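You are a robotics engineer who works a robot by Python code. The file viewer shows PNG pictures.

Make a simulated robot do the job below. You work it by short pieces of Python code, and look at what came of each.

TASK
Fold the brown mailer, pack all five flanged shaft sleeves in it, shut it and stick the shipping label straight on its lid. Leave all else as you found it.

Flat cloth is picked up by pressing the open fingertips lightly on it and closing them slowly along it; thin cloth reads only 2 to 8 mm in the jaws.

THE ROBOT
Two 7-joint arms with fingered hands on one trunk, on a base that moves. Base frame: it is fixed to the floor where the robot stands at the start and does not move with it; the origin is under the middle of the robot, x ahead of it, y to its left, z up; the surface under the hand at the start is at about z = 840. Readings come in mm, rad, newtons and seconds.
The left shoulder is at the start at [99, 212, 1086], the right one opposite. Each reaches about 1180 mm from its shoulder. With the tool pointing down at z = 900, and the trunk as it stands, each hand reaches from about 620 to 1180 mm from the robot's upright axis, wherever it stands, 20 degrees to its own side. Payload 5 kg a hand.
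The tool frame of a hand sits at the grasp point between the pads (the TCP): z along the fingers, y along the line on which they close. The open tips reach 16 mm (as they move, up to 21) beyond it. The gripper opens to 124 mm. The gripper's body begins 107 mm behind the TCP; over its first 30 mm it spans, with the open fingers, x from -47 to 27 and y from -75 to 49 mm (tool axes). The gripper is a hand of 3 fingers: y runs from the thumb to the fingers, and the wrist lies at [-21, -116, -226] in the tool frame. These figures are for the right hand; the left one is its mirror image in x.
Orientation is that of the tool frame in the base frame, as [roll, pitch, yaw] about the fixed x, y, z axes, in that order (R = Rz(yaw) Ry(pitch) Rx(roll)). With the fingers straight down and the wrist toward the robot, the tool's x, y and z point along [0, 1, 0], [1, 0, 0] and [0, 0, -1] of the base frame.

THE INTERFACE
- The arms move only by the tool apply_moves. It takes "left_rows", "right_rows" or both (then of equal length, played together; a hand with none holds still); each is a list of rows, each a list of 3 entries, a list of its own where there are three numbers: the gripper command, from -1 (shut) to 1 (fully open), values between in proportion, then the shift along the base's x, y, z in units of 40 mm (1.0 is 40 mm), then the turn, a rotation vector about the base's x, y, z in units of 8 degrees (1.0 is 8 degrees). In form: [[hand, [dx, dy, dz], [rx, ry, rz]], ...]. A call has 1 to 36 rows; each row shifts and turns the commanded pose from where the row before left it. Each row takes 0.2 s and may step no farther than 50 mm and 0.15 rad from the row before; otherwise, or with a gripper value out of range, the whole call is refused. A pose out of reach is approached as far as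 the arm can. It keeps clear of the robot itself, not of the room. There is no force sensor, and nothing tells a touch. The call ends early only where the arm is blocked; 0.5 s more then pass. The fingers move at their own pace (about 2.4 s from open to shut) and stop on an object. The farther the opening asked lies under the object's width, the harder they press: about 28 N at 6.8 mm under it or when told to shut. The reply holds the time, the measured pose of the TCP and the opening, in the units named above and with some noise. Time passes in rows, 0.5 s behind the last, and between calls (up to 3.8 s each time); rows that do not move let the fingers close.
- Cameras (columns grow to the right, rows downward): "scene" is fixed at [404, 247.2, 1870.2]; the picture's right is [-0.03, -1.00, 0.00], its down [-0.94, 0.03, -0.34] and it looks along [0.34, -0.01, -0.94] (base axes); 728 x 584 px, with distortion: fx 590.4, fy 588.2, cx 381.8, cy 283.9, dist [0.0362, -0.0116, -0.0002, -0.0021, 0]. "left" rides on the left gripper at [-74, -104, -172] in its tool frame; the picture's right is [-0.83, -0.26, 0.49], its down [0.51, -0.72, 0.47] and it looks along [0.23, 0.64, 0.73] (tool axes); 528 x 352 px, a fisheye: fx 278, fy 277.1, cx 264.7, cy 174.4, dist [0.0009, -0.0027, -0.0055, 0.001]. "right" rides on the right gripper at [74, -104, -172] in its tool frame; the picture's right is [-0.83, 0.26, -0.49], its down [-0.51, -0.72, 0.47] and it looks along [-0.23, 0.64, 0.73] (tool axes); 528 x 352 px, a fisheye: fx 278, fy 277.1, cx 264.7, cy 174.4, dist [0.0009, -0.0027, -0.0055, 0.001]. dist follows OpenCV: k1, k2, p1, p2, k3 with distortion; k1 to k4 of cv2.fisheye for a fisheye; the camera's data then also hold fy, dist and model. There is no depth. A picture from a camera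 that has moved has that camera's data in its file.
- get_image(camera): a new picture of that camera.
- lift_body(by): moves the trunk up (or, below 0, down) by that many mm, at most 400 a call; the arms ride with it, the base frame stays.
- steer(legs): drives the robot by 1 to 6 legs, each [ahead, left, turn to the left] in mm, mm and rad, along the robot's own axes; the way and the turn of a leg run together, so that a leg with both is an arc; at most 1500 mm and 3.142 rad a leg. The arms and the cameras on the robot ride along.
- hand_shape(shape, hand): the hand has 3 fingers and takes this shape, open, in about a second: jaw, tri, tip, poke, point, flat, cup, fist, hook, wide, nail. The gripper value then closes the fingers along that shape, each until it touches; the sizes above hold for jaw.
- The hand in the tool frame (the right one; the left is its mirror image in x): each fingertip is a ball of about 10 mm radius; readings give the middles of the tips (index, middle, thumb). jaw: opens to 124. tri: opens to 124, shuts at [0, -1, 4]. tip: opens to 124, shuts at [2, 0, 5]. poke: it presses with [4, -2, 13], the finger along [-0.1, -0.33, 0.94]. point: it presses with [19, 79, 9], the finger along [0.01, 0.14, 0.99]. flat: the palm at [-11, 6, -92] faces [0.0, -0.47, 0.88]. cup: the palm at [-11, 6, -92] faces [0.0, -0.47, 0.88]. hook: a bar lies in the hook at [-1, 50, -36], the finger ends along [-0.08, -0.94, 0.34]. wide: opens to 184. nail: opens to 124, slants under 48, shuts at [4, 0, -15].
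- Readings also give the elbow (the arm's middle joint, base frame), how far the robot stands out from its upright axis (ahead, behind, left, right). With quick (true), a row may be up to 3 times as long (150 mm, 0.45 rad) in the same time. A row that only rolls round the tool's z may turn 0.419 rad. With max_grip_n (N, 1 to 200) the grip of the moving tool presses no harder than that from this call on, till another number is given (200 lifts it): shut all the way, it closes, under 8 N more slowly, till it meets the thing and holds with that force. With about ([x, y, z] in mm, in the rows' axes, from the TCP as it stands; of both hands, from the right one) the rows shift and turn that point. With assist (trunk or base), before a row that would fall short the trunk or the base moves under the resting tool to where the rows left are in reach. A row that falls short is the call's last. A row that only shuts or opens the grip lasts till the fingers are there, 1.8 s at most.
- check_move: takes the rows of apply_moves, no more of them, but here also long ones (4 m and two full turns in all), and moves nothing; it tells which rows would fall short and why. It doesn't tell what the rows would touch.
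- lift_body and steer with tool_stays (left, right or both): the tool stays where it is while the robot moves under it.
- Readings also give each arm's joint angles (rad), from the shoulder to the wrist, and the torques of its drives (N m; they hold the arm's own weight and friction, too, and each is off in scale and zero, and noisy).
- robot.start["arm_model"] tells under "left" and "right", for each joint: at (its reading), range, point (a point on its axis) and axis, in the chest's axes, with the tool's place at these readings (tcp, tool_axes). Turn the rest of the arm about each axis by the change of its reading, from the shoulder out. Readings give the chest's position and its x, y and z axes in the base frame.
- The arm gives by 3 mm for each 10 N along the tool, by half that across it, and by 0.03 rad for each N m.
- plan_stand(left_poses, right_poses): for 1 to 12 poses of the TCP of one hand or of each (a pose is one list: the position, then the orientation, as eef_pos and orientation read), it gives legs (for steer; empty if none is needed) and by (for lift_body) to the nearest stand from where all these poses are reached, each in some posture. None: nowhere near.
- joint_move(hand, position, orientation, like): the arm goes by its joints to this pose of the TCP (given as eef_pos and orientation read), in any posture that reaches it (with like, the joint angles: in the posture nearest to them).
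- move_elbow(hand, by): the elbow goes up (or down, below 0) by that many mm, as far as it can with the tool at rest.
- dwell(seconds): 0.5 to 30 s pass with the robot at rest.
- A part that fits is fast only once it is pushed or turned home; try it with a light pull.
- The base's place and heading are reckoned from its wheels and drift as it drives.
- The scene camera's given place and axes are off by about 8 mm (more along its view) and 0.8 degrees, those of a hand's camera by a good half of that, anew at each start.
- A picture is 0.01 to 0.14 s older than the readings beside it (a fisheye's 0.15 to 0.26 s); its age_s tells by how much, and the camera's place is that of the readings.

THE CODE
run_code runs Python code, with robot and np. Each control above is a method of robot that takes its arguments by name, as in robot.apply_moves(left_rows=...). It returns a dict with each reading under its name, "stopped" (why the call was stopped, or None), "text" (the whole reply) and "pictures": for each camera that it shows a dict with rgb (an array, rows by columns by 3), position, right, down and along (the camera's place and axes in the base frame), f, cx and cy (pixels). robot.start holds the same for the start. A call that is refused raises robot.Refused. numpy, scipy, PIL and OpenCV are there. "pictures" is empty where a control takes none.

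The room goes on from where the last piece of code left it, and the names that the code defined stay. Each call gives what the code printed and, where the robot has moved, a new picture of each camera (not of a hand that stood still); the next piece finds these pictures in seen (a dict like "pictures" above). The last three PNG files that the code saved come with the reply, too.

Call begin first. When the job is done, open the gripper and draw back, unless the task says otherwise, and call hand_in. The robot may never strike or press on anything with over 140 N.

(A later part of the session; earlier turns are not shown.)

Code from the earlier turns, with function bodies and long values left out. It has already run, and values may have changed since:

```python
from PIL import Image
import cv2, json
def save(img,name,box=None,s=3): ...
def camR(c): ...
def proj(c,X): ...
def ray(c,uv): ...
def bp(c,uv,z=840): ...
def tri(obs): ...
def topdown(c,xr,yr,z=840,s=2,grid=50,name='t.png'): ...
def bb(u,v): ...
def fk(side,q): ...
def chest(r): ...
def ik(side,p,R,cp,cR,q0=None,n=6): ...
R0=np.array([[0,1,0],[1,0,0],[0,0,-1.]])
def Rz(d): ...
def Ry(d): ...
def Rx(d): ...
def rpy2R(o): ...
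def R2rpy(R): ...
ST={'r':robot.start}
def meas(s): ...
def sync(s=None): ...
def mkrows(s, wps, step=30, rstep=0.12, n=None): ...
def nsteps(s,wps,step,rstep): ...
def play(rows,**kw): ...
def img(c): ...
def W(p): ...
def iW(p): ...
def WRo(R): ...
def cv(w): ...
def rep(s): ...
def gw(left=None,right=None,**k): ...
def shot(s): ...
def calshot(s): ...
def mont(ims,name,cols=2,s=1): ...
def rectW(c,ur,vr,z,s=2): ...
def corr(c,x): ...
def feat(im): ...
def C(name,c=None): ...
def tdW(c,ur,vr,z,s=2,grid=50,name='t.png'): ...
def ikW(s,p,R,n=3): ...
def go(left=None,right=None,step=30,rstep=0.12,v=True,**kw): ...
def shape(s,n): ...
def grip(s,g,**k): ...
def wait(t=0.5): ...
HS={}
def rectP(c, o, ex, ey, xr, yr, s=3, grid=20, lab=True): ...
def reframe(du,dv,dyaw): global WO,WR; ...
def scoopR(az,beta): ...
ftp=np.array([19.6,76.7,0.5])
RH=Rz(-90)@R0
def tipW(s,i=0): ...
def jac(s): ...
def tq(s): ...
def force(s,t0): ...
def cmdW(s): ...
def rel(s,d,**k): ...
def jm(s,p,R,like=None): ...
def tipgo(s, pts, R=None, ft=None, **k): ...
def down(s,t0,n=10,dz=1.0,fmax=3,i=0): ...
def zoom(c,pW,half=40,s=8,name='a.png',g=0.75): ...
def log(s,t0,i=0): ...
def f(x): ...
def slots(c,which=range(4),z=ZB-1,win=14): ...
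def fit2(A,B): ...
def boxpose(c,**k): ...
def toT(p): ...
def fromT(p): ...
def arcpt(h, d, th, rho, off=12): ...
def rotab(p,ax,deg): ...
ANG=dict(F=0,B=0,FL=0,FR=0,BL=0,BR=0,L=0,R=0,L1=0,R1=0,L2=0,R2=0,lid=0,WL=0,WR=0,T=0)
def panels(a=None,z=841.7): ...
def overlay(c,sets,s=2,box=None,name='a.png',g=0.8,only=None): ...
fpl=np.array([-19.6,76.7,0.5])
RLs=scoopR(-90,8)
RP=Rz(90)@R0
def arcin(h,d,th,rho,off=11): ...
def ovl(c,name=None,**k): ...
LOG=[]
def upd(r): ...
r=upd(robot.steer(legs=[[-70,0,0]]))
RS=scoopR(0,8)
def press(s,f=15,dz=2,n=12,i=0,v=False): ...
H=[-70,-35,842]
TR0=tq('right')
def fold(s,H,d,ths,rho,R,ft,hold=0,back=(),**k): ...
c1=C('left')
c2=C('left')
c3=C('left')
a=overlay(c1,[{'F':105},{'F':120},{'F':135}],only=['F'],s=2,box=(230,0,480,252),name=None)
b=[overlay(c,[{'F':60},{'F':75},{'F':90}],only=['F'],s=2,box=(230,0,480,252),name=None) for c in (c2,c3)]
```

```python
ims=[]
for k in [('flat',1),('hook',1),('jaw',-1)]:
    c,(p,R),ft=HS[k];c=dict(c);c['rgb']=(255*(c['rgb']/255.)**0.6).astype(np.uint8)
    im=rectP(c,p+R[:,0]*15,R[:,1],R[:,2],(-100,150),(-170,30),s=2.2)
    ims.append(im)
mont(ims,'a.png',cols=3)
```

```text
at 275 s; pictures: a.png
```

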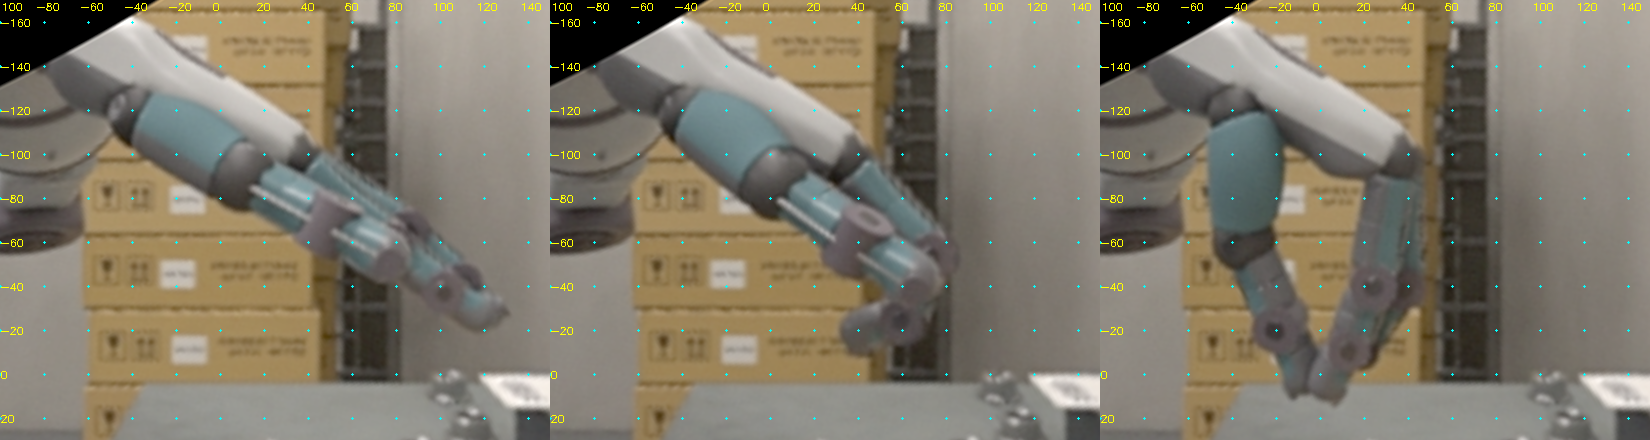

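```python
rel('left',[0,0,70],step=15,v=False);gw(left=([100,200,1010],RH,None),right=([-150,-180,1060],None,None),v=False)
shape('left','flat');wait(1.5);print(ST['r']['left_fingertips'])
ps=boxpose(C('scene'),win=14);reframe(*ps)
ffl=np.array([0,124,-26.])
def padR(th,io,ka=0):return Ry(-th)@Rz(-ka)@scoopR(-90,-62+io)
def padP(th,rho,v,off=11):return arcpt([70,v,842],[-1,0,0],th,rho,off)
for th,rho,v,io,ka in [(7,156,128,30,0),(30,156,128,25,0),(55,156,128,20,0),(78,156,128,15,0),(95,70,40,-5,35),(120,60,40,-8,35)]:
    R=padR(th,io,ka);print(th,ikW('left',padP(th,rho,v)-R@ffl,R,n=4))
print(ikW('right',[-70,-35,885],R0))
```

```text
[[-15.4, 117.9, -29.6], [14.9, 130.9, -24.0], [-50.2, 68.8, -57.7]]
{0: [37.0, 102.5], 1: [-36.0, 102.5], 2: [37.3, -102.5], 3: [-36.3, -102.5]}
pose [0.5 0.  0. ]
7 (np.float64(0.0), array([ 1.91,  0.35, -0.65,  0.38,  2.21, -1.71,  1.44]), array([[-240.,  333.,  969.],
       [ 193.,  424.,  944.]]))
30 (np.float64(0.0), array([ 1.77,  0.49, -0.62,  0.75,  2.34, -1.6 ,  1.2 ]), array([[-283.,  392.,  919.],
       [ 156.,  432.,  962.]]))
55 (np.float64(0.0), array([ 1.65,  0.52, -0.46,  0.97,  2.33, -1.63,  0.89]), array([[-313.,  411.,  879.],
       [ 119.,  437.,  972.]]))
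78 (np.float64(0.0), array([ 1.58,  0.56, -0.42,  1.1 ,  2.36, -1.69,  0.54]), array([[-336.,  428.,  860.],
       [  91.,  439.,  975.]]))
95 (np.float64(0.0), array([ 2.04,  0.57, -1.2 ,  1.02,  2.32, -1.83,  0.27]), array([[-272.,  417., 1017.],
       [ 151.,  297., 1074.]]))
120 (np.float64(0.0), array([ 1.96,  0.74, -1.15,  1.39,  2.13, -1.57,  0.09]), array([[-325.,  484.,  998.],
       [  65.,  293., 1083.]]))
(np.float64(0.0), array([ 1.97,  0.6 , -1.22,  2.12,  0.85, -1.76,  1.36]), array([[-244., -479.,  991.],
       [-186.,  -56., 1110.]]))
at 282 s; pictures: scene, right, left
```

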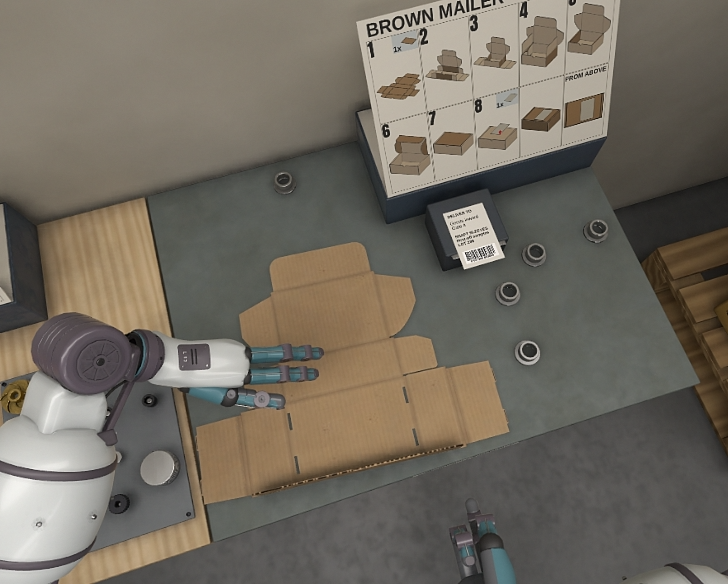

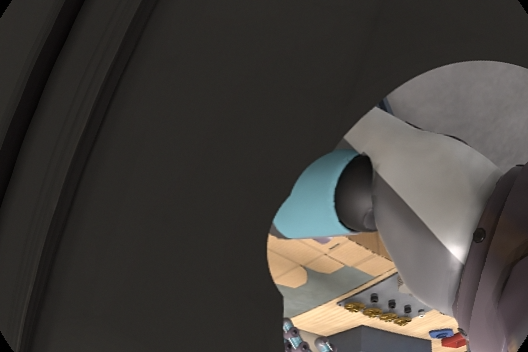

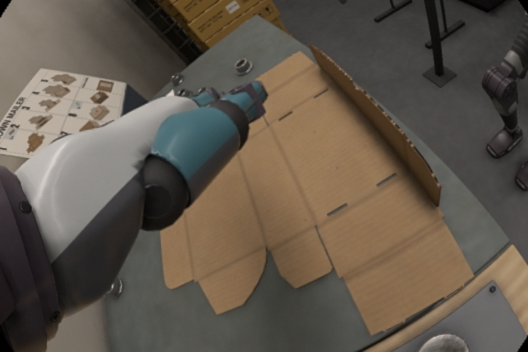

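```python
shape('left','point');wait(1.0)
RLs=scoopR(-90,2)
jm('left',np.array([150,215,960])-RLs@fpl,RLs,like=[2.2,0.7,-1.25,1.2,2.1,-1.45,2.1])
tipgo('left',[[215,195,900],[215,190,854]],RLs,fpl,step=20)
jm('right',[-80,-150,1020],R0,like=[2.0,0.7,-1.2,2.1,0.95,-1.7,1.3])
shape('right','jaw');grip('right',-0.1);wait(1.5)
gw(right=[([-70,-38,960],R0,None),([-70,-38,888],R0,None)],step=20)
print(ST['r']['right_fingertips'],ST['r']['left_fingertips'])
```

```text
left pW [ 130.3  212.4 1035.4] err [-0.1 -0.4 -1.3] rot [ 0.1  0.2 -0.3] open 0.1 q [ 2.14  0.75 -1.22  1.03  2.23 -1.57  1.88] elb [-320.  487. 1067.]
left pW [194.6 187.3 929.4] err [-0.8 -0.5 -1.3] rot [-0.1  0.1 -0.3] open 0.1 q [ 2.06  0.55 -1.25  0.7   2.2  -1.55  1.67] elb [-269.  411. 1036.]
right pW [ -80.4 -150.1 1020. ] err [-0.4 -0.1 -0. ] rot [-0.1 -0.   0.1] open 0.0 q [ 2.15  0.83 -1.12  2.15  1.13 -1.76  1.21] elb [-299. -569. 1081.]
right pW [-69.6 -39.  888.2] err [ 0.4 -1.   0.2] rot [-0.2 -0.1  0.2] open 55.1 q [ 2.02  0.63 -1.29  2.12  0.88 -1.71  1.38] elb [-248. -488. 1022.]
[[8.2, 37.3, 5.1], [-16.2, 38.0, 5.1], [0.0, -38.3, 4.1]] [[-18.7, 78.4, 0.6], [13.9, -9.4, -69.8], [-23.3, 36.8, -33.4]]
at 301 s; pictures: scene, right, left
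```

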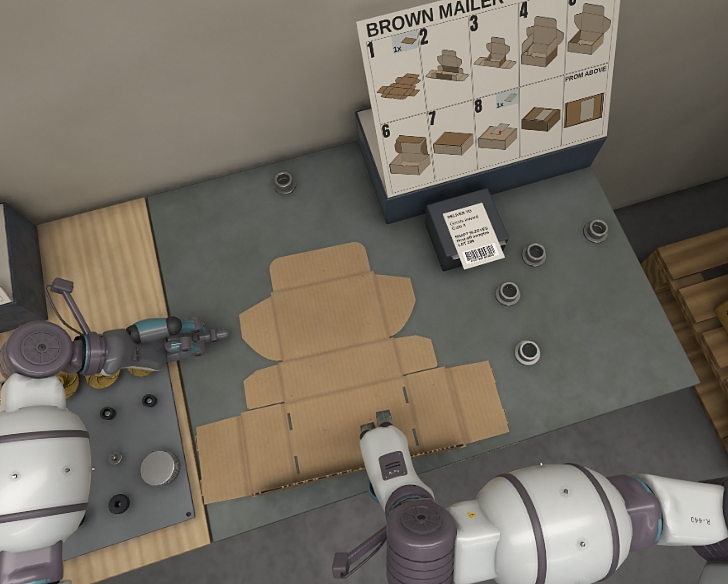

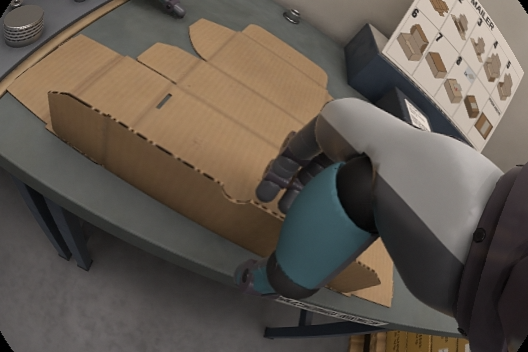

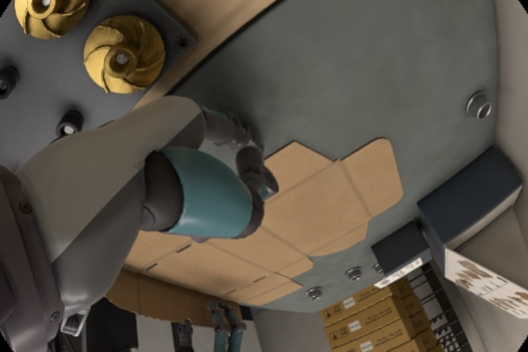

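```python
gw(right=([-70,3,884],R0,None),v=False)
grip('right',-1,max_grip_n=15);wait(1);rep('right');print(ST['r']['right_fingertips'])
PG=np.array([-70,3,884.]);PIV=np.array([346,0,840.])
def tiltpose(a):return (PIV+Ry(a)@(PG-PIV),Ry(a)@R0,None)
gw(right=[tiltpose(a) for a in [2,4,6,8,10,12]],step=15);wait()
```

```text
right pW [-70.    2.  883.6] err [-0.  -1.  -0.4] rot [-0.2 -0.1  0.2] open 0.0 q [ 2.03  0.54 -1.32  2.08  0.86 -1.73  1.42] elb [-230. -452. 1017.]
[[8.4, 5.7, 4.8], [-15.0, 7.2, 5.2], [1.4, -11.7, 3.2]]
right pW [-51.4   5.  969.6] err [0.3 2.  0.1] rot [-0.1 -0.1  0.2] open 0.0 q [ 2.18  0.49 -1.25  1.86  1.2  -1.78  1.31] elb [-215. -428. 1082.]
at 308 s; pictures: scene, right
```

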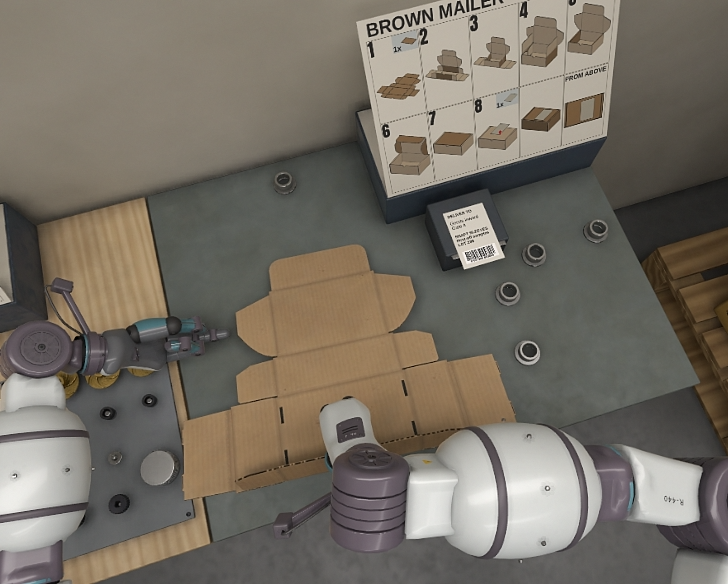

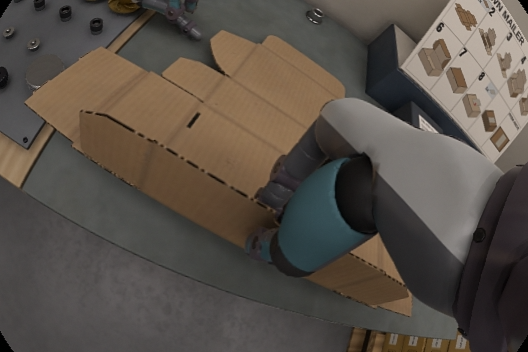

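```python
gw(right=[tiltpose(a) for a in [14,16,18,20,22]],step=15);wait()
cL,cR_,cS=C('left'),C('right'),C('scene')
def crop(c,box,s=4,g=0.8,tick=10):
    im=(255*(c['rgb']/255.)**g).astype(np.uint8);im=np.array(Image.fromarray(im).crop(box).resize(((box[2]-box[0])*s,(box[3]-box[1])*s),Image.LANCZOS))
    for x in range(-(-box[0]//tick)*tick,box[2],tick):
        X=int((x-box[0]+.5)*s);cv2.line(im,(X,0),(X,5),(255,255,0),1)
        if x%(2*tick)==0:cv2.putText(im,str(x),(X-12,17),0,0.4,(255,255,0),1)
    for y in range(-(-box[1]//tick)*tick,box[3],tick):
        Y=int((y-box[1]+.5)*s);cv2.line(im,(0,Y),(5,Y),(255,255,0),1)
        if y%(2*tick)==0:cv2.putText(im,str(y),(7,Y+4),0,0.4,(255,255,0),1)
    return im
mont([crop(cL,(240,100,380,240)),crop(cR_,(150,0,290,140)),crop(cS,(180,240,320,380))],'a.png',cols=3)
```

```text
right pW [ -22.8    3.9 1036.9] err [0.5 0.9 0.3] rot [ 0.1 -0.1  0.1] open 0.0 q [ 2.35  0.44 -1.32  1.61  1.46 -1.78  1.18] elb [-208. -407. 1155.]
at 310 s; pictures: scene, right, a.png
```

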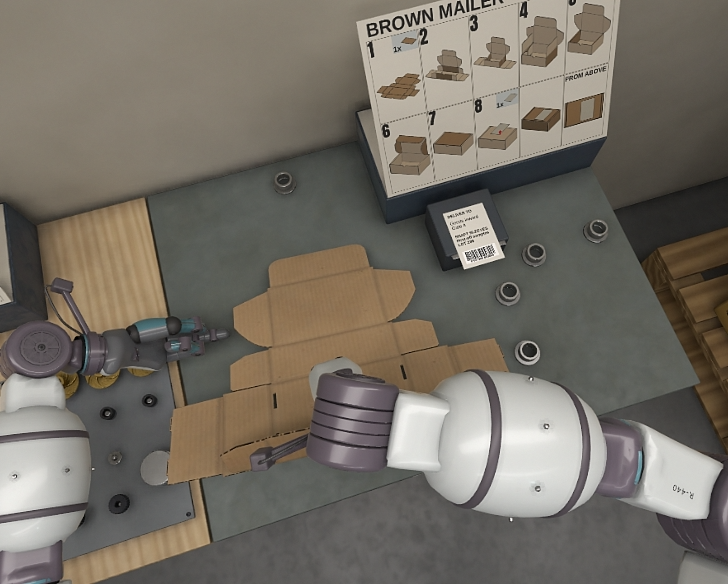

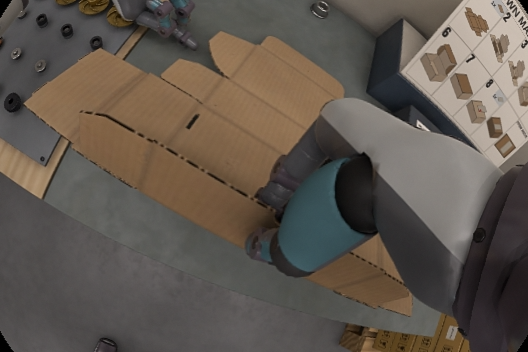

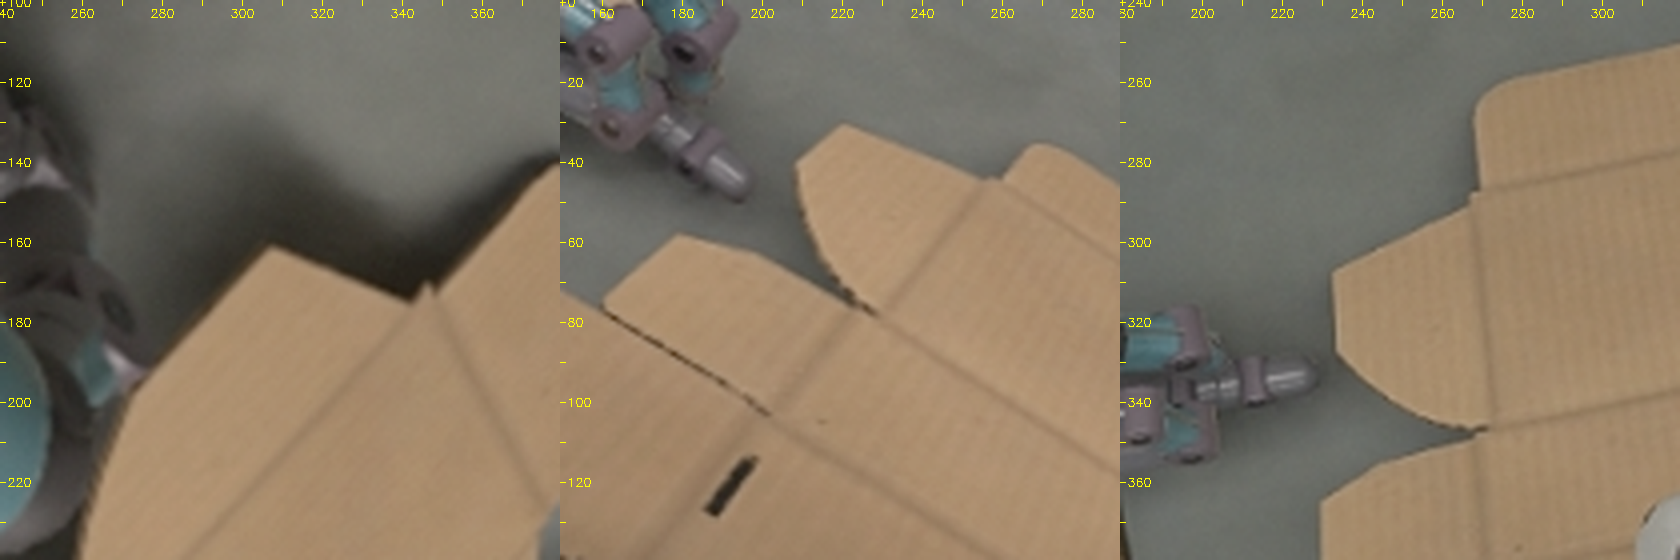

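```python
def triW(obs):
    X,e=tri(obs);print(np.round(iW(X),1),[x.tolist() for x in e]);return iW(X)
triW([(cL,(307.5,160.5)),(cR_,(220.5,30.5)),(cS,(232.5,307.5))])
triW([(cL,(271,200)),(cR_,(208.5,41)),(cS,(233.5,327))])
print(tipW('left'))
```

```text
[250.4 163.2 876.1] [[0.9, 0.0], [-0.7, -0.2], [0.6, 0.2]]
[205.6 163.  894.1] [[2.4, -0.4], [-0.6, -0.8], [0.6, 1.3]]
[213.85054763 189.6823179  851.59021442]
at 310 s; pictures: none, as the robot has not moved
```

```python
tipgo('left',[[218,175,862],[218,141,864],[218,141,876]],RLs,fpl,step=12)
p0,R_,_=tiltpose(22);PV2=np.array([218,0,888.])
gw(right=[(PV2+Ry(-a)@(p0-PV2),Ry(-a)@R_,None) for a in np.linspace(3,30.5,11)],step=15);wait()
```

```text
left pW [197.5 137.5 953.3] err [-0.9 -1.3  0.6] rot [ 0.   0.1 -0.1] open 0.1 q [ 2.08  0.53 -1.25  0.78  2.18 -1.5   1.76] elb [-263.  398. 1044.]
right pW [-64.5   2.7 892.8] err [ 0.8 -0.3 -0.8] rot [ 0.1  0.2 -0.1] open 0.0 q [ 2.2   0.56 -1.54  2.13  0.8  -1.62  1.58] elb [-229. -463. 1087.]
at 315 s; pictures: scene, right, left
```

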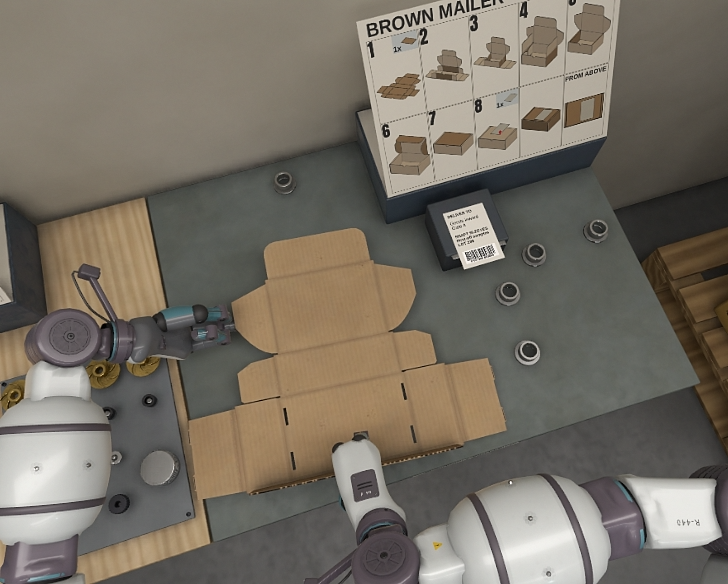

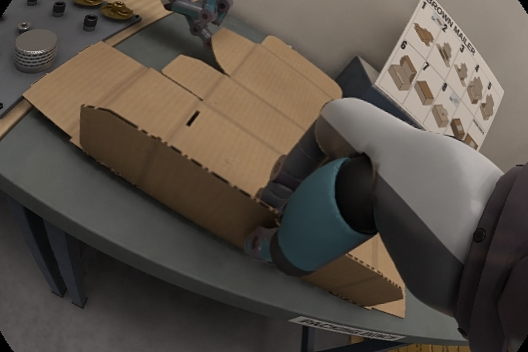

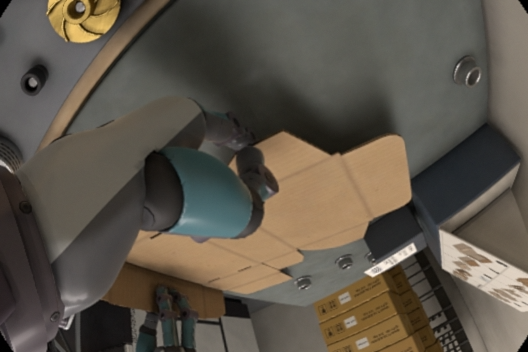

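```python
grip('right',-0.3,max_grip_n=200);wait(0.5)
gw(right=[(cmdW('right')+[-5,0,80],None,None),([-20,-20,990],RP,None)],v=False)
shape('right','wide');wait(1.5);print(ST['r']['right_fingertips'])
gw(right=[([-20,0,900],RP,None),([-20,0,860],RP,None)],step=15,v=False)
gw(right=[([-20,0,841],RP,None)],step=5,v=False)
TR0=press('right',16)
ps=boxpose(C('scene'),win=14);pr=boxpose(C('right'),win=14)
```

```text
[[8.6, 101.1, -19.3], [-16.0, 101.9, -19.1], [0.7, -103.4, -18.7]]
press right [-20.   0. 822.] [-28.2 100.4 852.4] [ 0.3 -2.8 18.6]
{0: [40.3, 100.2]}
{}
at 333 s; pictures: scene, right
```

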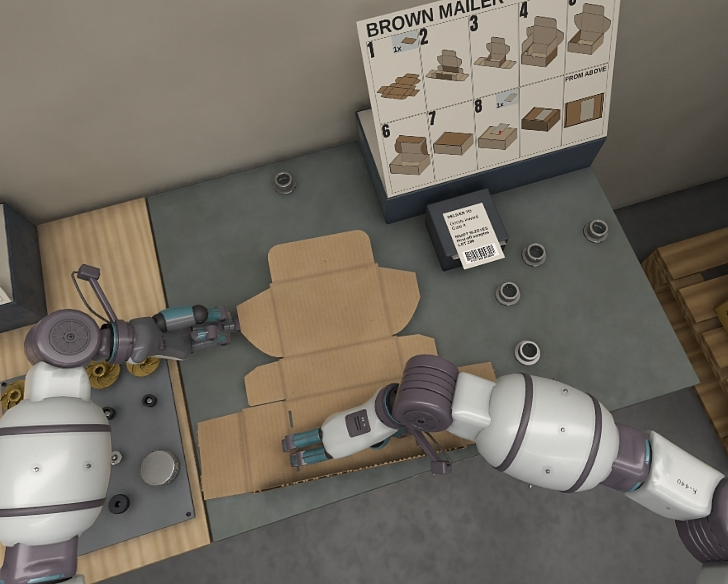

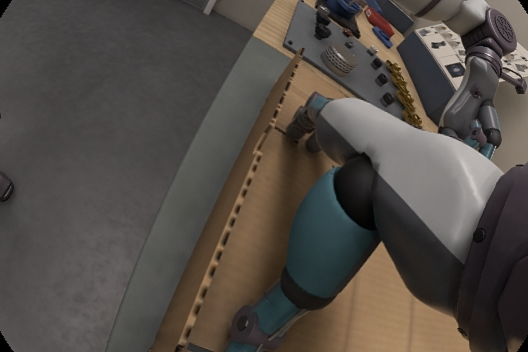

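```python
cL,cS=C('left'),C('scene')
a=overlay(cL,[{'B':18}],s=3,box=(200,80,430,310),name=None);b=overlay(cS,[{'B':18}],s=3,box=(190,220,420,450),name=None);mont([a,b],'a.png');print(tipW('left'),ST['r']['left_fingertips'][0])
```

```text
[216.45109967 140.91274255 874.81624638] [-19.1, 77.9, 0.5]
at 333 s; pictures: a.png
```

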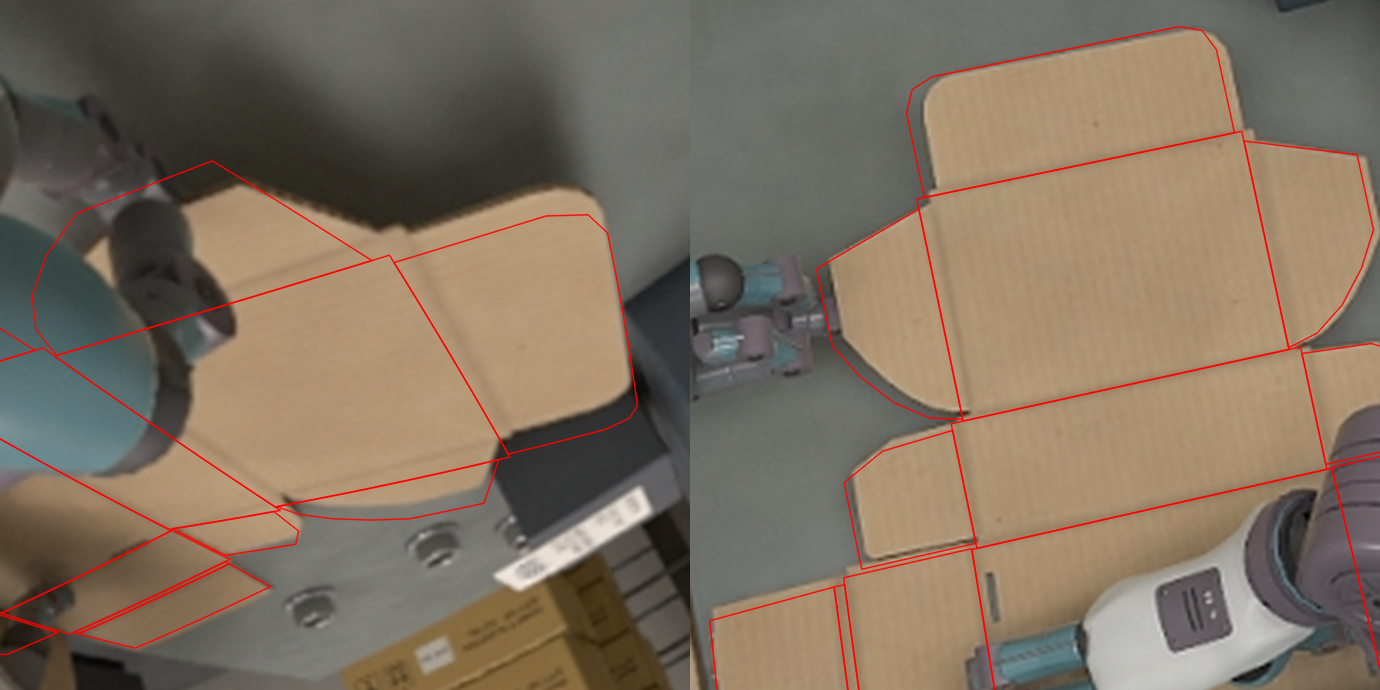

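```python
reframe(3,-2.5,-0.6)
HB=[70,136,842]
tipgo('left',[[214,136,876]],RLs,fpl,v=False)
fold('left',HB,[-1,0,0],np.arange(20,61,5),148,RLs,fpl);wait()
print(tipW('left'))
cL,cS=C('left'),C('scene')
A={'B':45,'lid':18,'WL':20,'F':90}
a=overlay(cL,[A],s=2,box=(176,0,528,352),name=None);b=overlay(cS,[A],s=2,box=(150,180,502,532),name=None);mont([a,b],'a.png')
```

```text
[152.7232114  135.77859825 964.61000311]
at 337 s; pictures: scene, left, a.png
```

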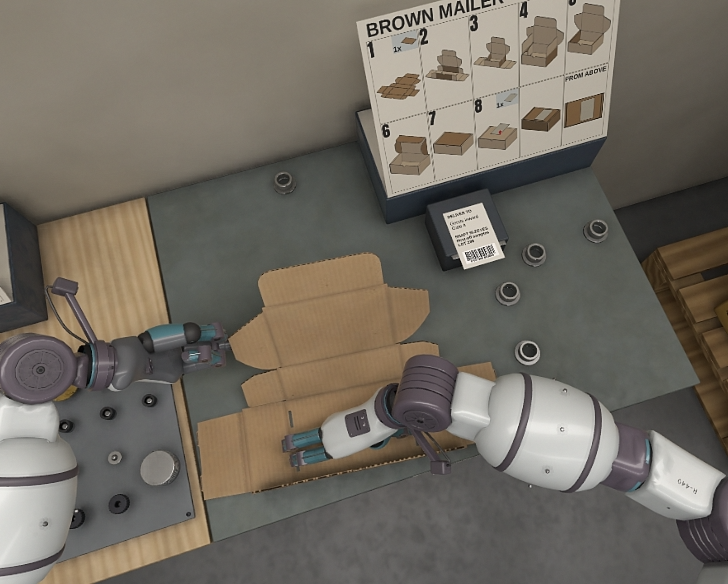

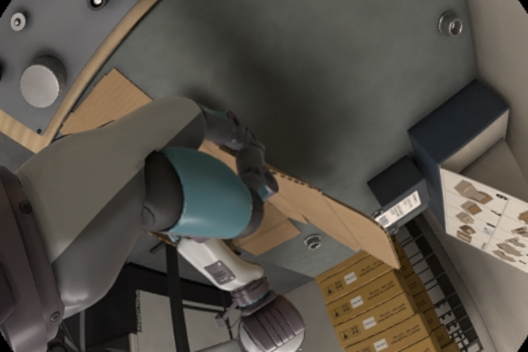

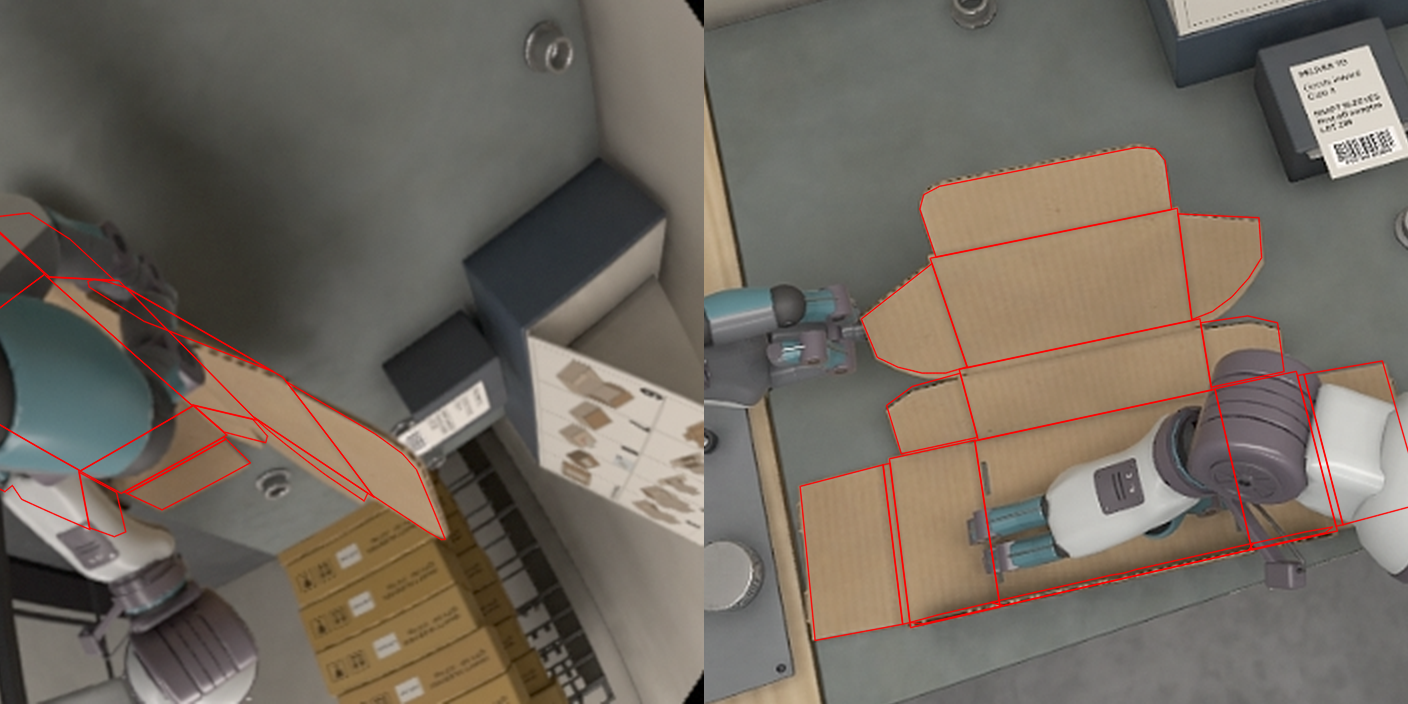

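```python
fold('left',HB,[-1,0,0],np.arange(65,91,5),147,RLs,fpl,hold=2)
fold('left',HB,[-1,0,0],[80,70,60,52,46],148,RLs,fpl)
rel('right',[0,0,25],step=6,v=False);rel('right',[0,0,70],v=False)
gw(right=([0,-215,960],RP,None),v=False);gw(right=([0,-215,960],R0,None),v=False)
shape('right','jaw');grip('right',0.5);wait(1.5);print(ST['r']['right_fingertips'])
ps=boxpose(C('scene'),win=14);pr=boxpose(C('right'),win=14)
A={'B':45,'lid':2,'WL':2,'F':90}
a=overlay(C('right'),[A],s=2,box=(0,0,352,352),name=None);b=overlay(C('scene'),[A],s=2,box=(150,180,502,532),name=None);mont([a,b],'a.png')
```

```text
[[8.8, 55.3, 5.2], [-15.5, 55.7, 5.4], [-0.1, -56.9, 2.8]]
{0: [34.0, 99.2], 1: [-39.3, 99.5], 2: [34.0, -105.8], 3: [-39.7, -105.8]}
pose [-2.8 -3.2 -0.1]
{0: [32.0, 99.5], 2: [31.7, -106.2], 3: [-42.3, -105.8]}
pose [-5.  -3.5 -0.2]
at 354 s; pictures: scene, right, left, a.png
```

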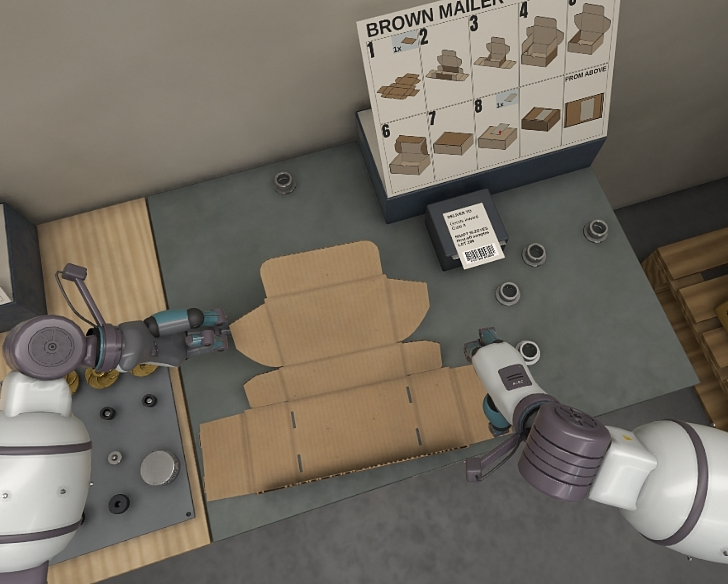

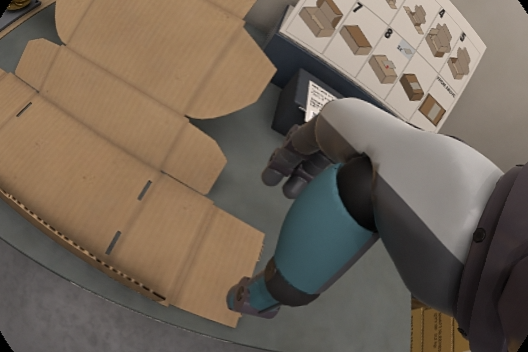

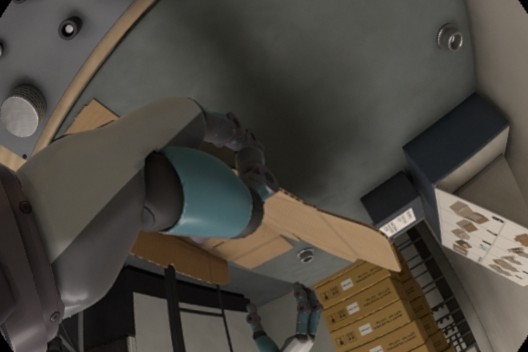

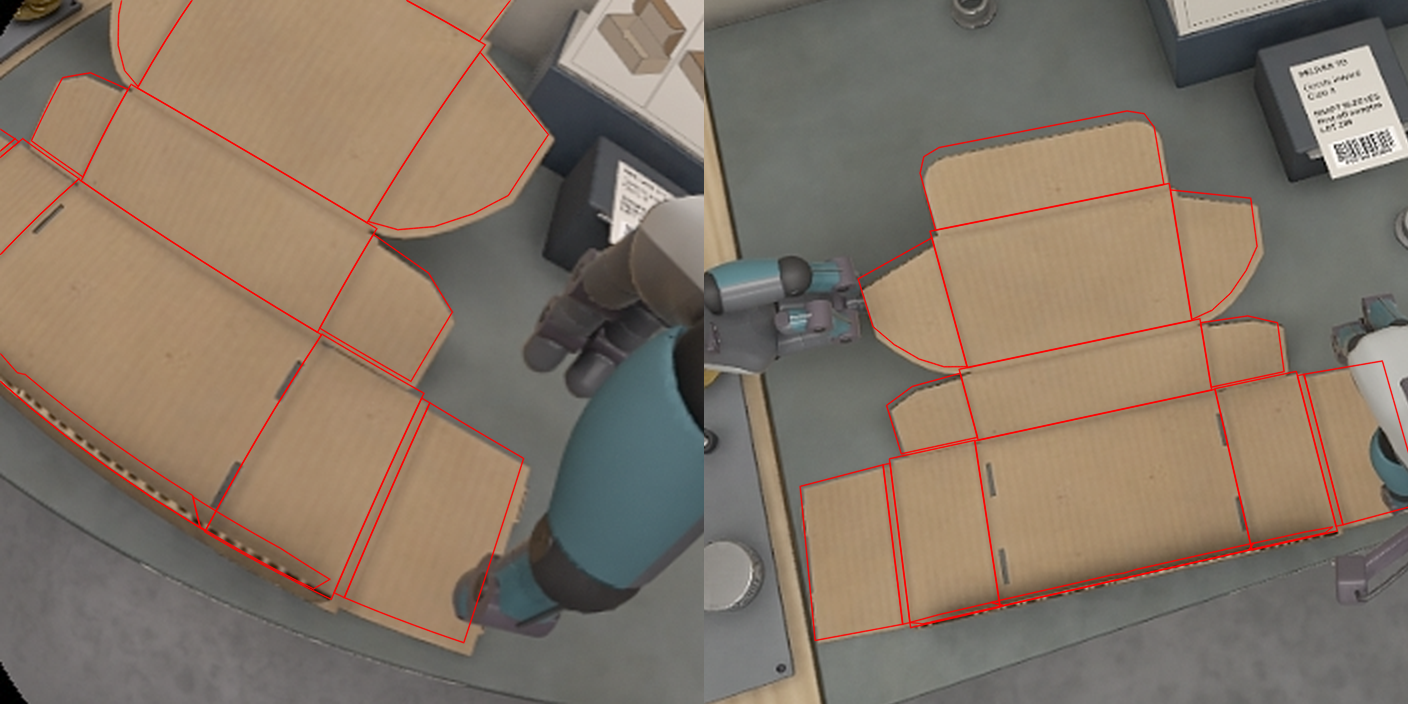

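```python
reframe(-3.5,-3.2,-0.1)
grip('right',0.42);wait(0.5)
gw(right=[([0,-213,890],R0,None),([0,-213,863],R0,None)],step=20,v=False)
TR0=press('right',27,dz=2.5)
print([np.round(tipW('right',i),1) for i in range(3)])
HB=[70,136,842]
fold('left',HB,[-1,0,0],np.arange(50,116,5),147,RLs,fpl)
cR_,cS=C('right'),C('scene');print(tipW('left'))
A={'B':98,'lid':22,'WL':24,'F':93}
a=overlay(cR_,[A],s=2,box=(0,0,352,352),name=None);b=overlay(cS,[A],s=2,box=(150,180,502,532),name=None);mont([a,b],'a.png')
```

```text
press right [  -0. -213.  842.] [  54.4 -205.4  854. ] [-0.5  0.8 28.9]
[array([  54.4, -205.4,  854. ]), array([  53.3, -229.7,  855.2]), array([ -55.4, -212.9,  852.8])]
[ 17.71384451 137.59499248 980.63178207]
at 365 s; pictures: scene, right, left, a.png
```

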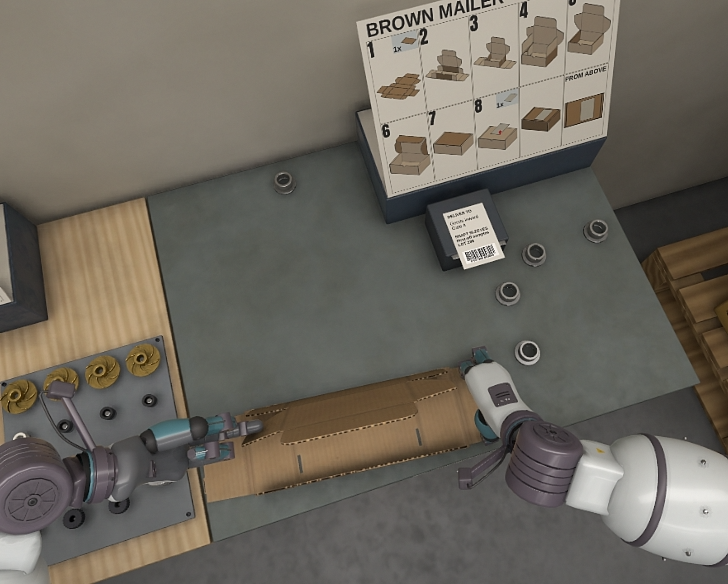

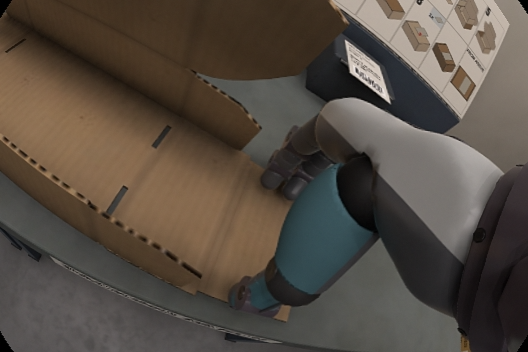

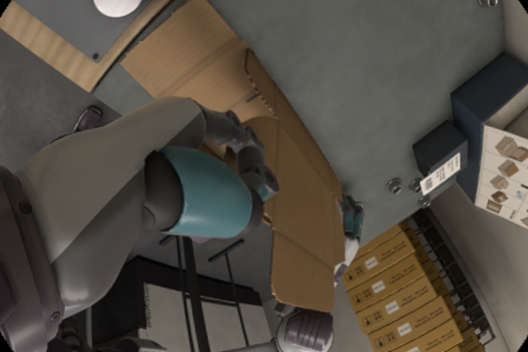

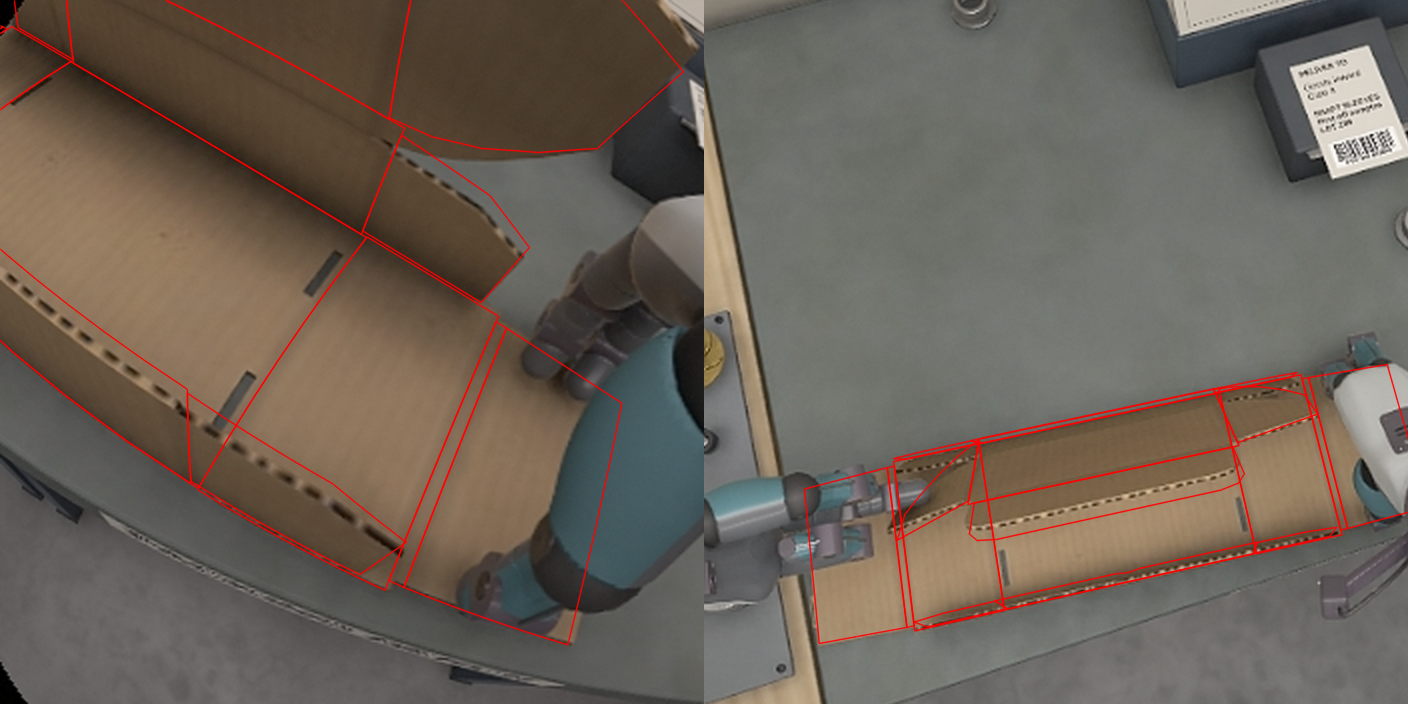

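```python
fold('left',HB,[-1,0,0],[120,125,130,135],147,RLs,fpl,hold=8)
c1=C('right')
fold('left',HB,[-1,0,0],np.arange(125,64,-10),147,RLs,fpl);wait(1)
cR_,cL=C('right'),C('left')
a=overlay(c1,[{'B':110},{'B':120},{'B':130}],only=['B','BR'],s=2,box=(0,0,352,352),name=None)
b=overlay(cR_,[{'B':80},{'B':90},{'B':100}],only=['B','BR','WR'],s=2,box=(0,0,352,352),name=None);mont([a,b],'a.png')
```

```text
at 378 s; pictures: scene, left, a.png
```

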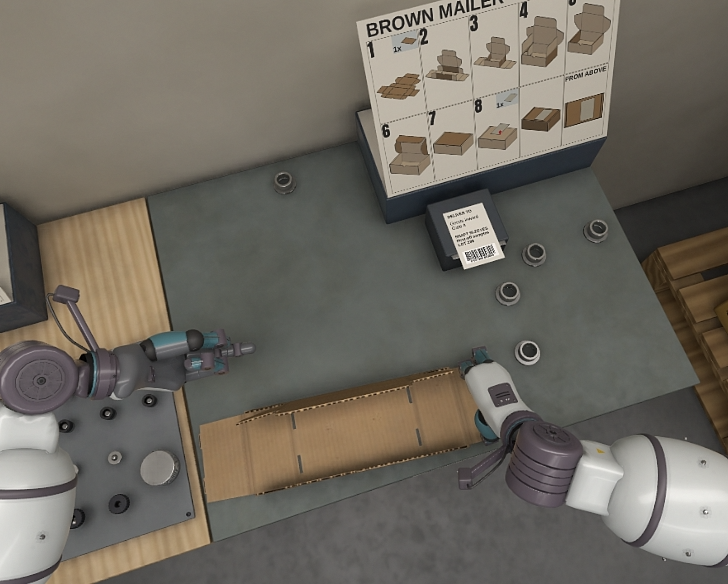

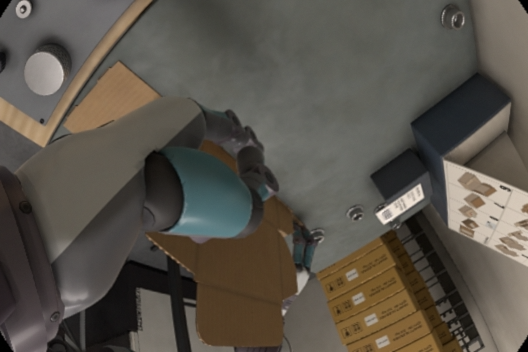

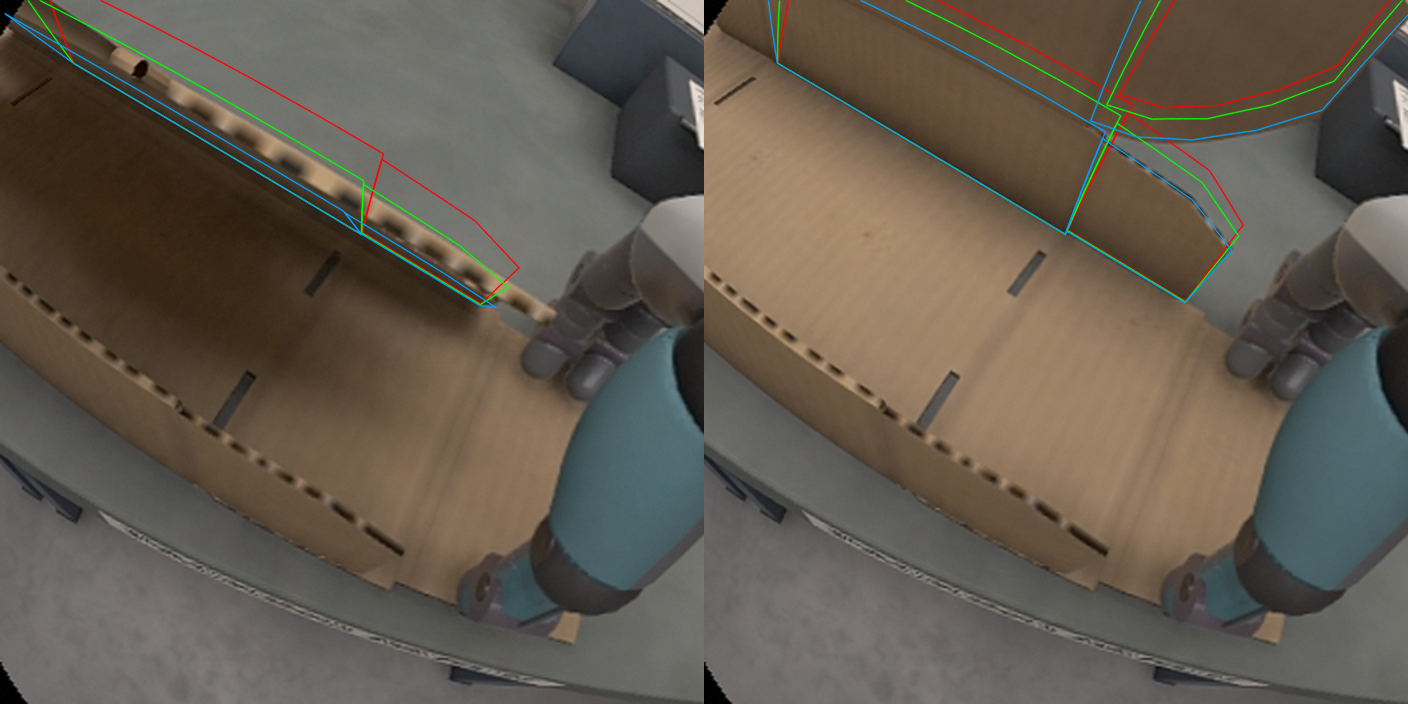

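```python
def bpt(phi,v,rho=150):return arcpt([70,v,842],[-1,0,0],phi,rho,0)
tipgo('left',[bpt(70,190),bpt(95,190),bpt(125,190),bpt(125,138)],RLs,fpl,v=False)
tipgo('left',[bpt(p,138) for p in np.arange(118,81,-6)],RLs,fpl,v=False)
c1=C('right')
tipgo('left',[bpt(p,138) for p in np.arange(88,119,10)],RLs,fpl,v=False);wait(1)
cR_=C('right')
a=overlay(c1,[{'B':70},{'B':80},{'B':90}],only=['B','BR','WR'],s=2,box=(0,0,352,252),name=None)
b=overlay(cR_,[{'B':80},{'B':90},{'B':100}],only=['B','BR','WR'],s=2,box=(0,0,352,252),name=None);mont([a,b],'a.png')
```

```text
at 385 s; pictures: scene, left, a.png
```

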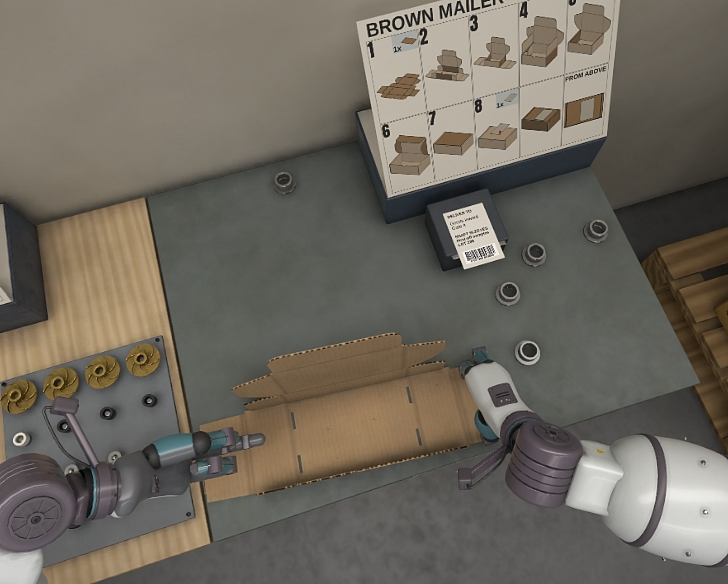

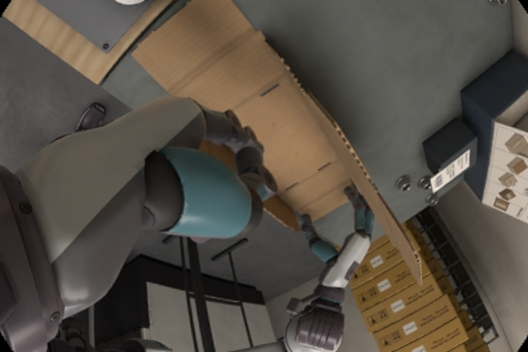

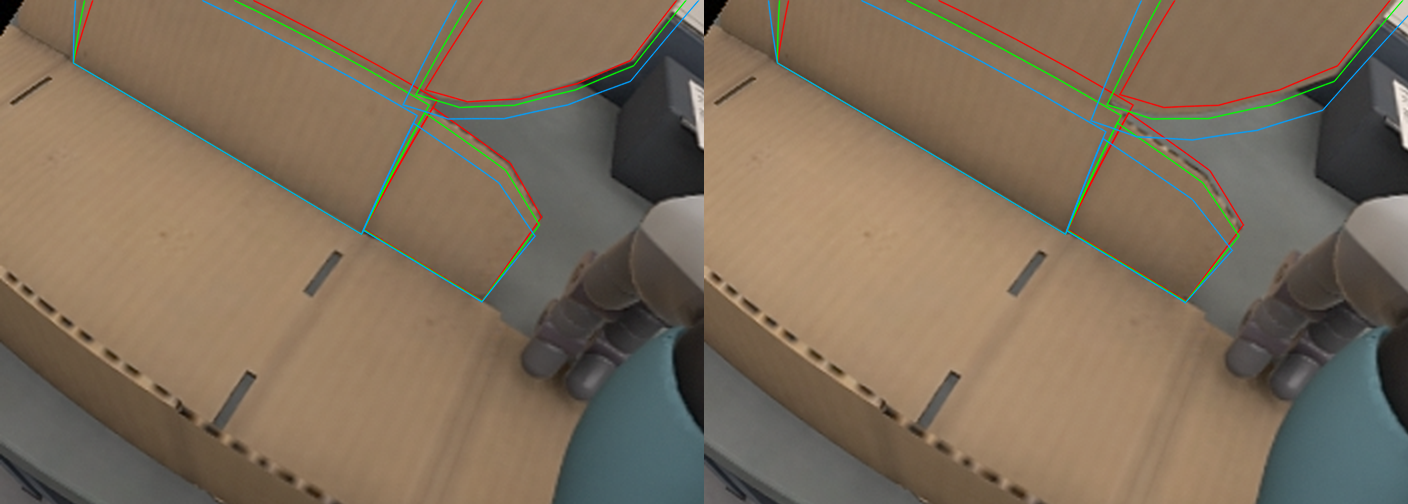

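```python
def earpt(fb,sd,al,rho=50,z=866,off=11.5,du=0):
    # fb=-1 front,+1 back ; sd=+1 left,-1 right
    a=np.radians(al);e=np.array([-fb*np.sin(a),sd*np.cos(a)]);n=np.array([fb*np.cos(a),sd*np.sin(a)])
    q=np.array([fb*70+du,sd*104.5])+rho*e+off*n;return np.array([q[0],q[1],z])
RLs=scoopR(-90,4)
tipgo('left',[[0,200,980],[-92,200,930],[-92,195,866],[-90,153,866]],RLs,fpl,v=False,step=25)
tipgo('left',[earpt(-1,1,a) for a in np.arange(0,124,8.2)],RLs,fpl,v=False);wait(10);print(tipW('left'))
c1=C('scene')
tipgo('left',[earpt(-1,1,a) for a in [110,95,80]]+[[-18,150,866],[-10,200,880]],RLs,fpl,v=False);wait(1)
c2=C('scene')
ANG.update(F=90,B=86)
a=overlay(c1,[{'FL':105},{'FL':120},{'FL':135}],only=['FL'],s=5,box=(220,380,350,510),name=None)
b=overlay(c2,[{'FL':75},{'FL':90},{'FL':105}],only=['FL'],s=5,box=(220,380,350,510),name=None);mont([a,b],'a.png')
```

```text
[-21.87455584  89.92605862 863.46745632]
at 404 s; pictures: scene, left, a.png
```

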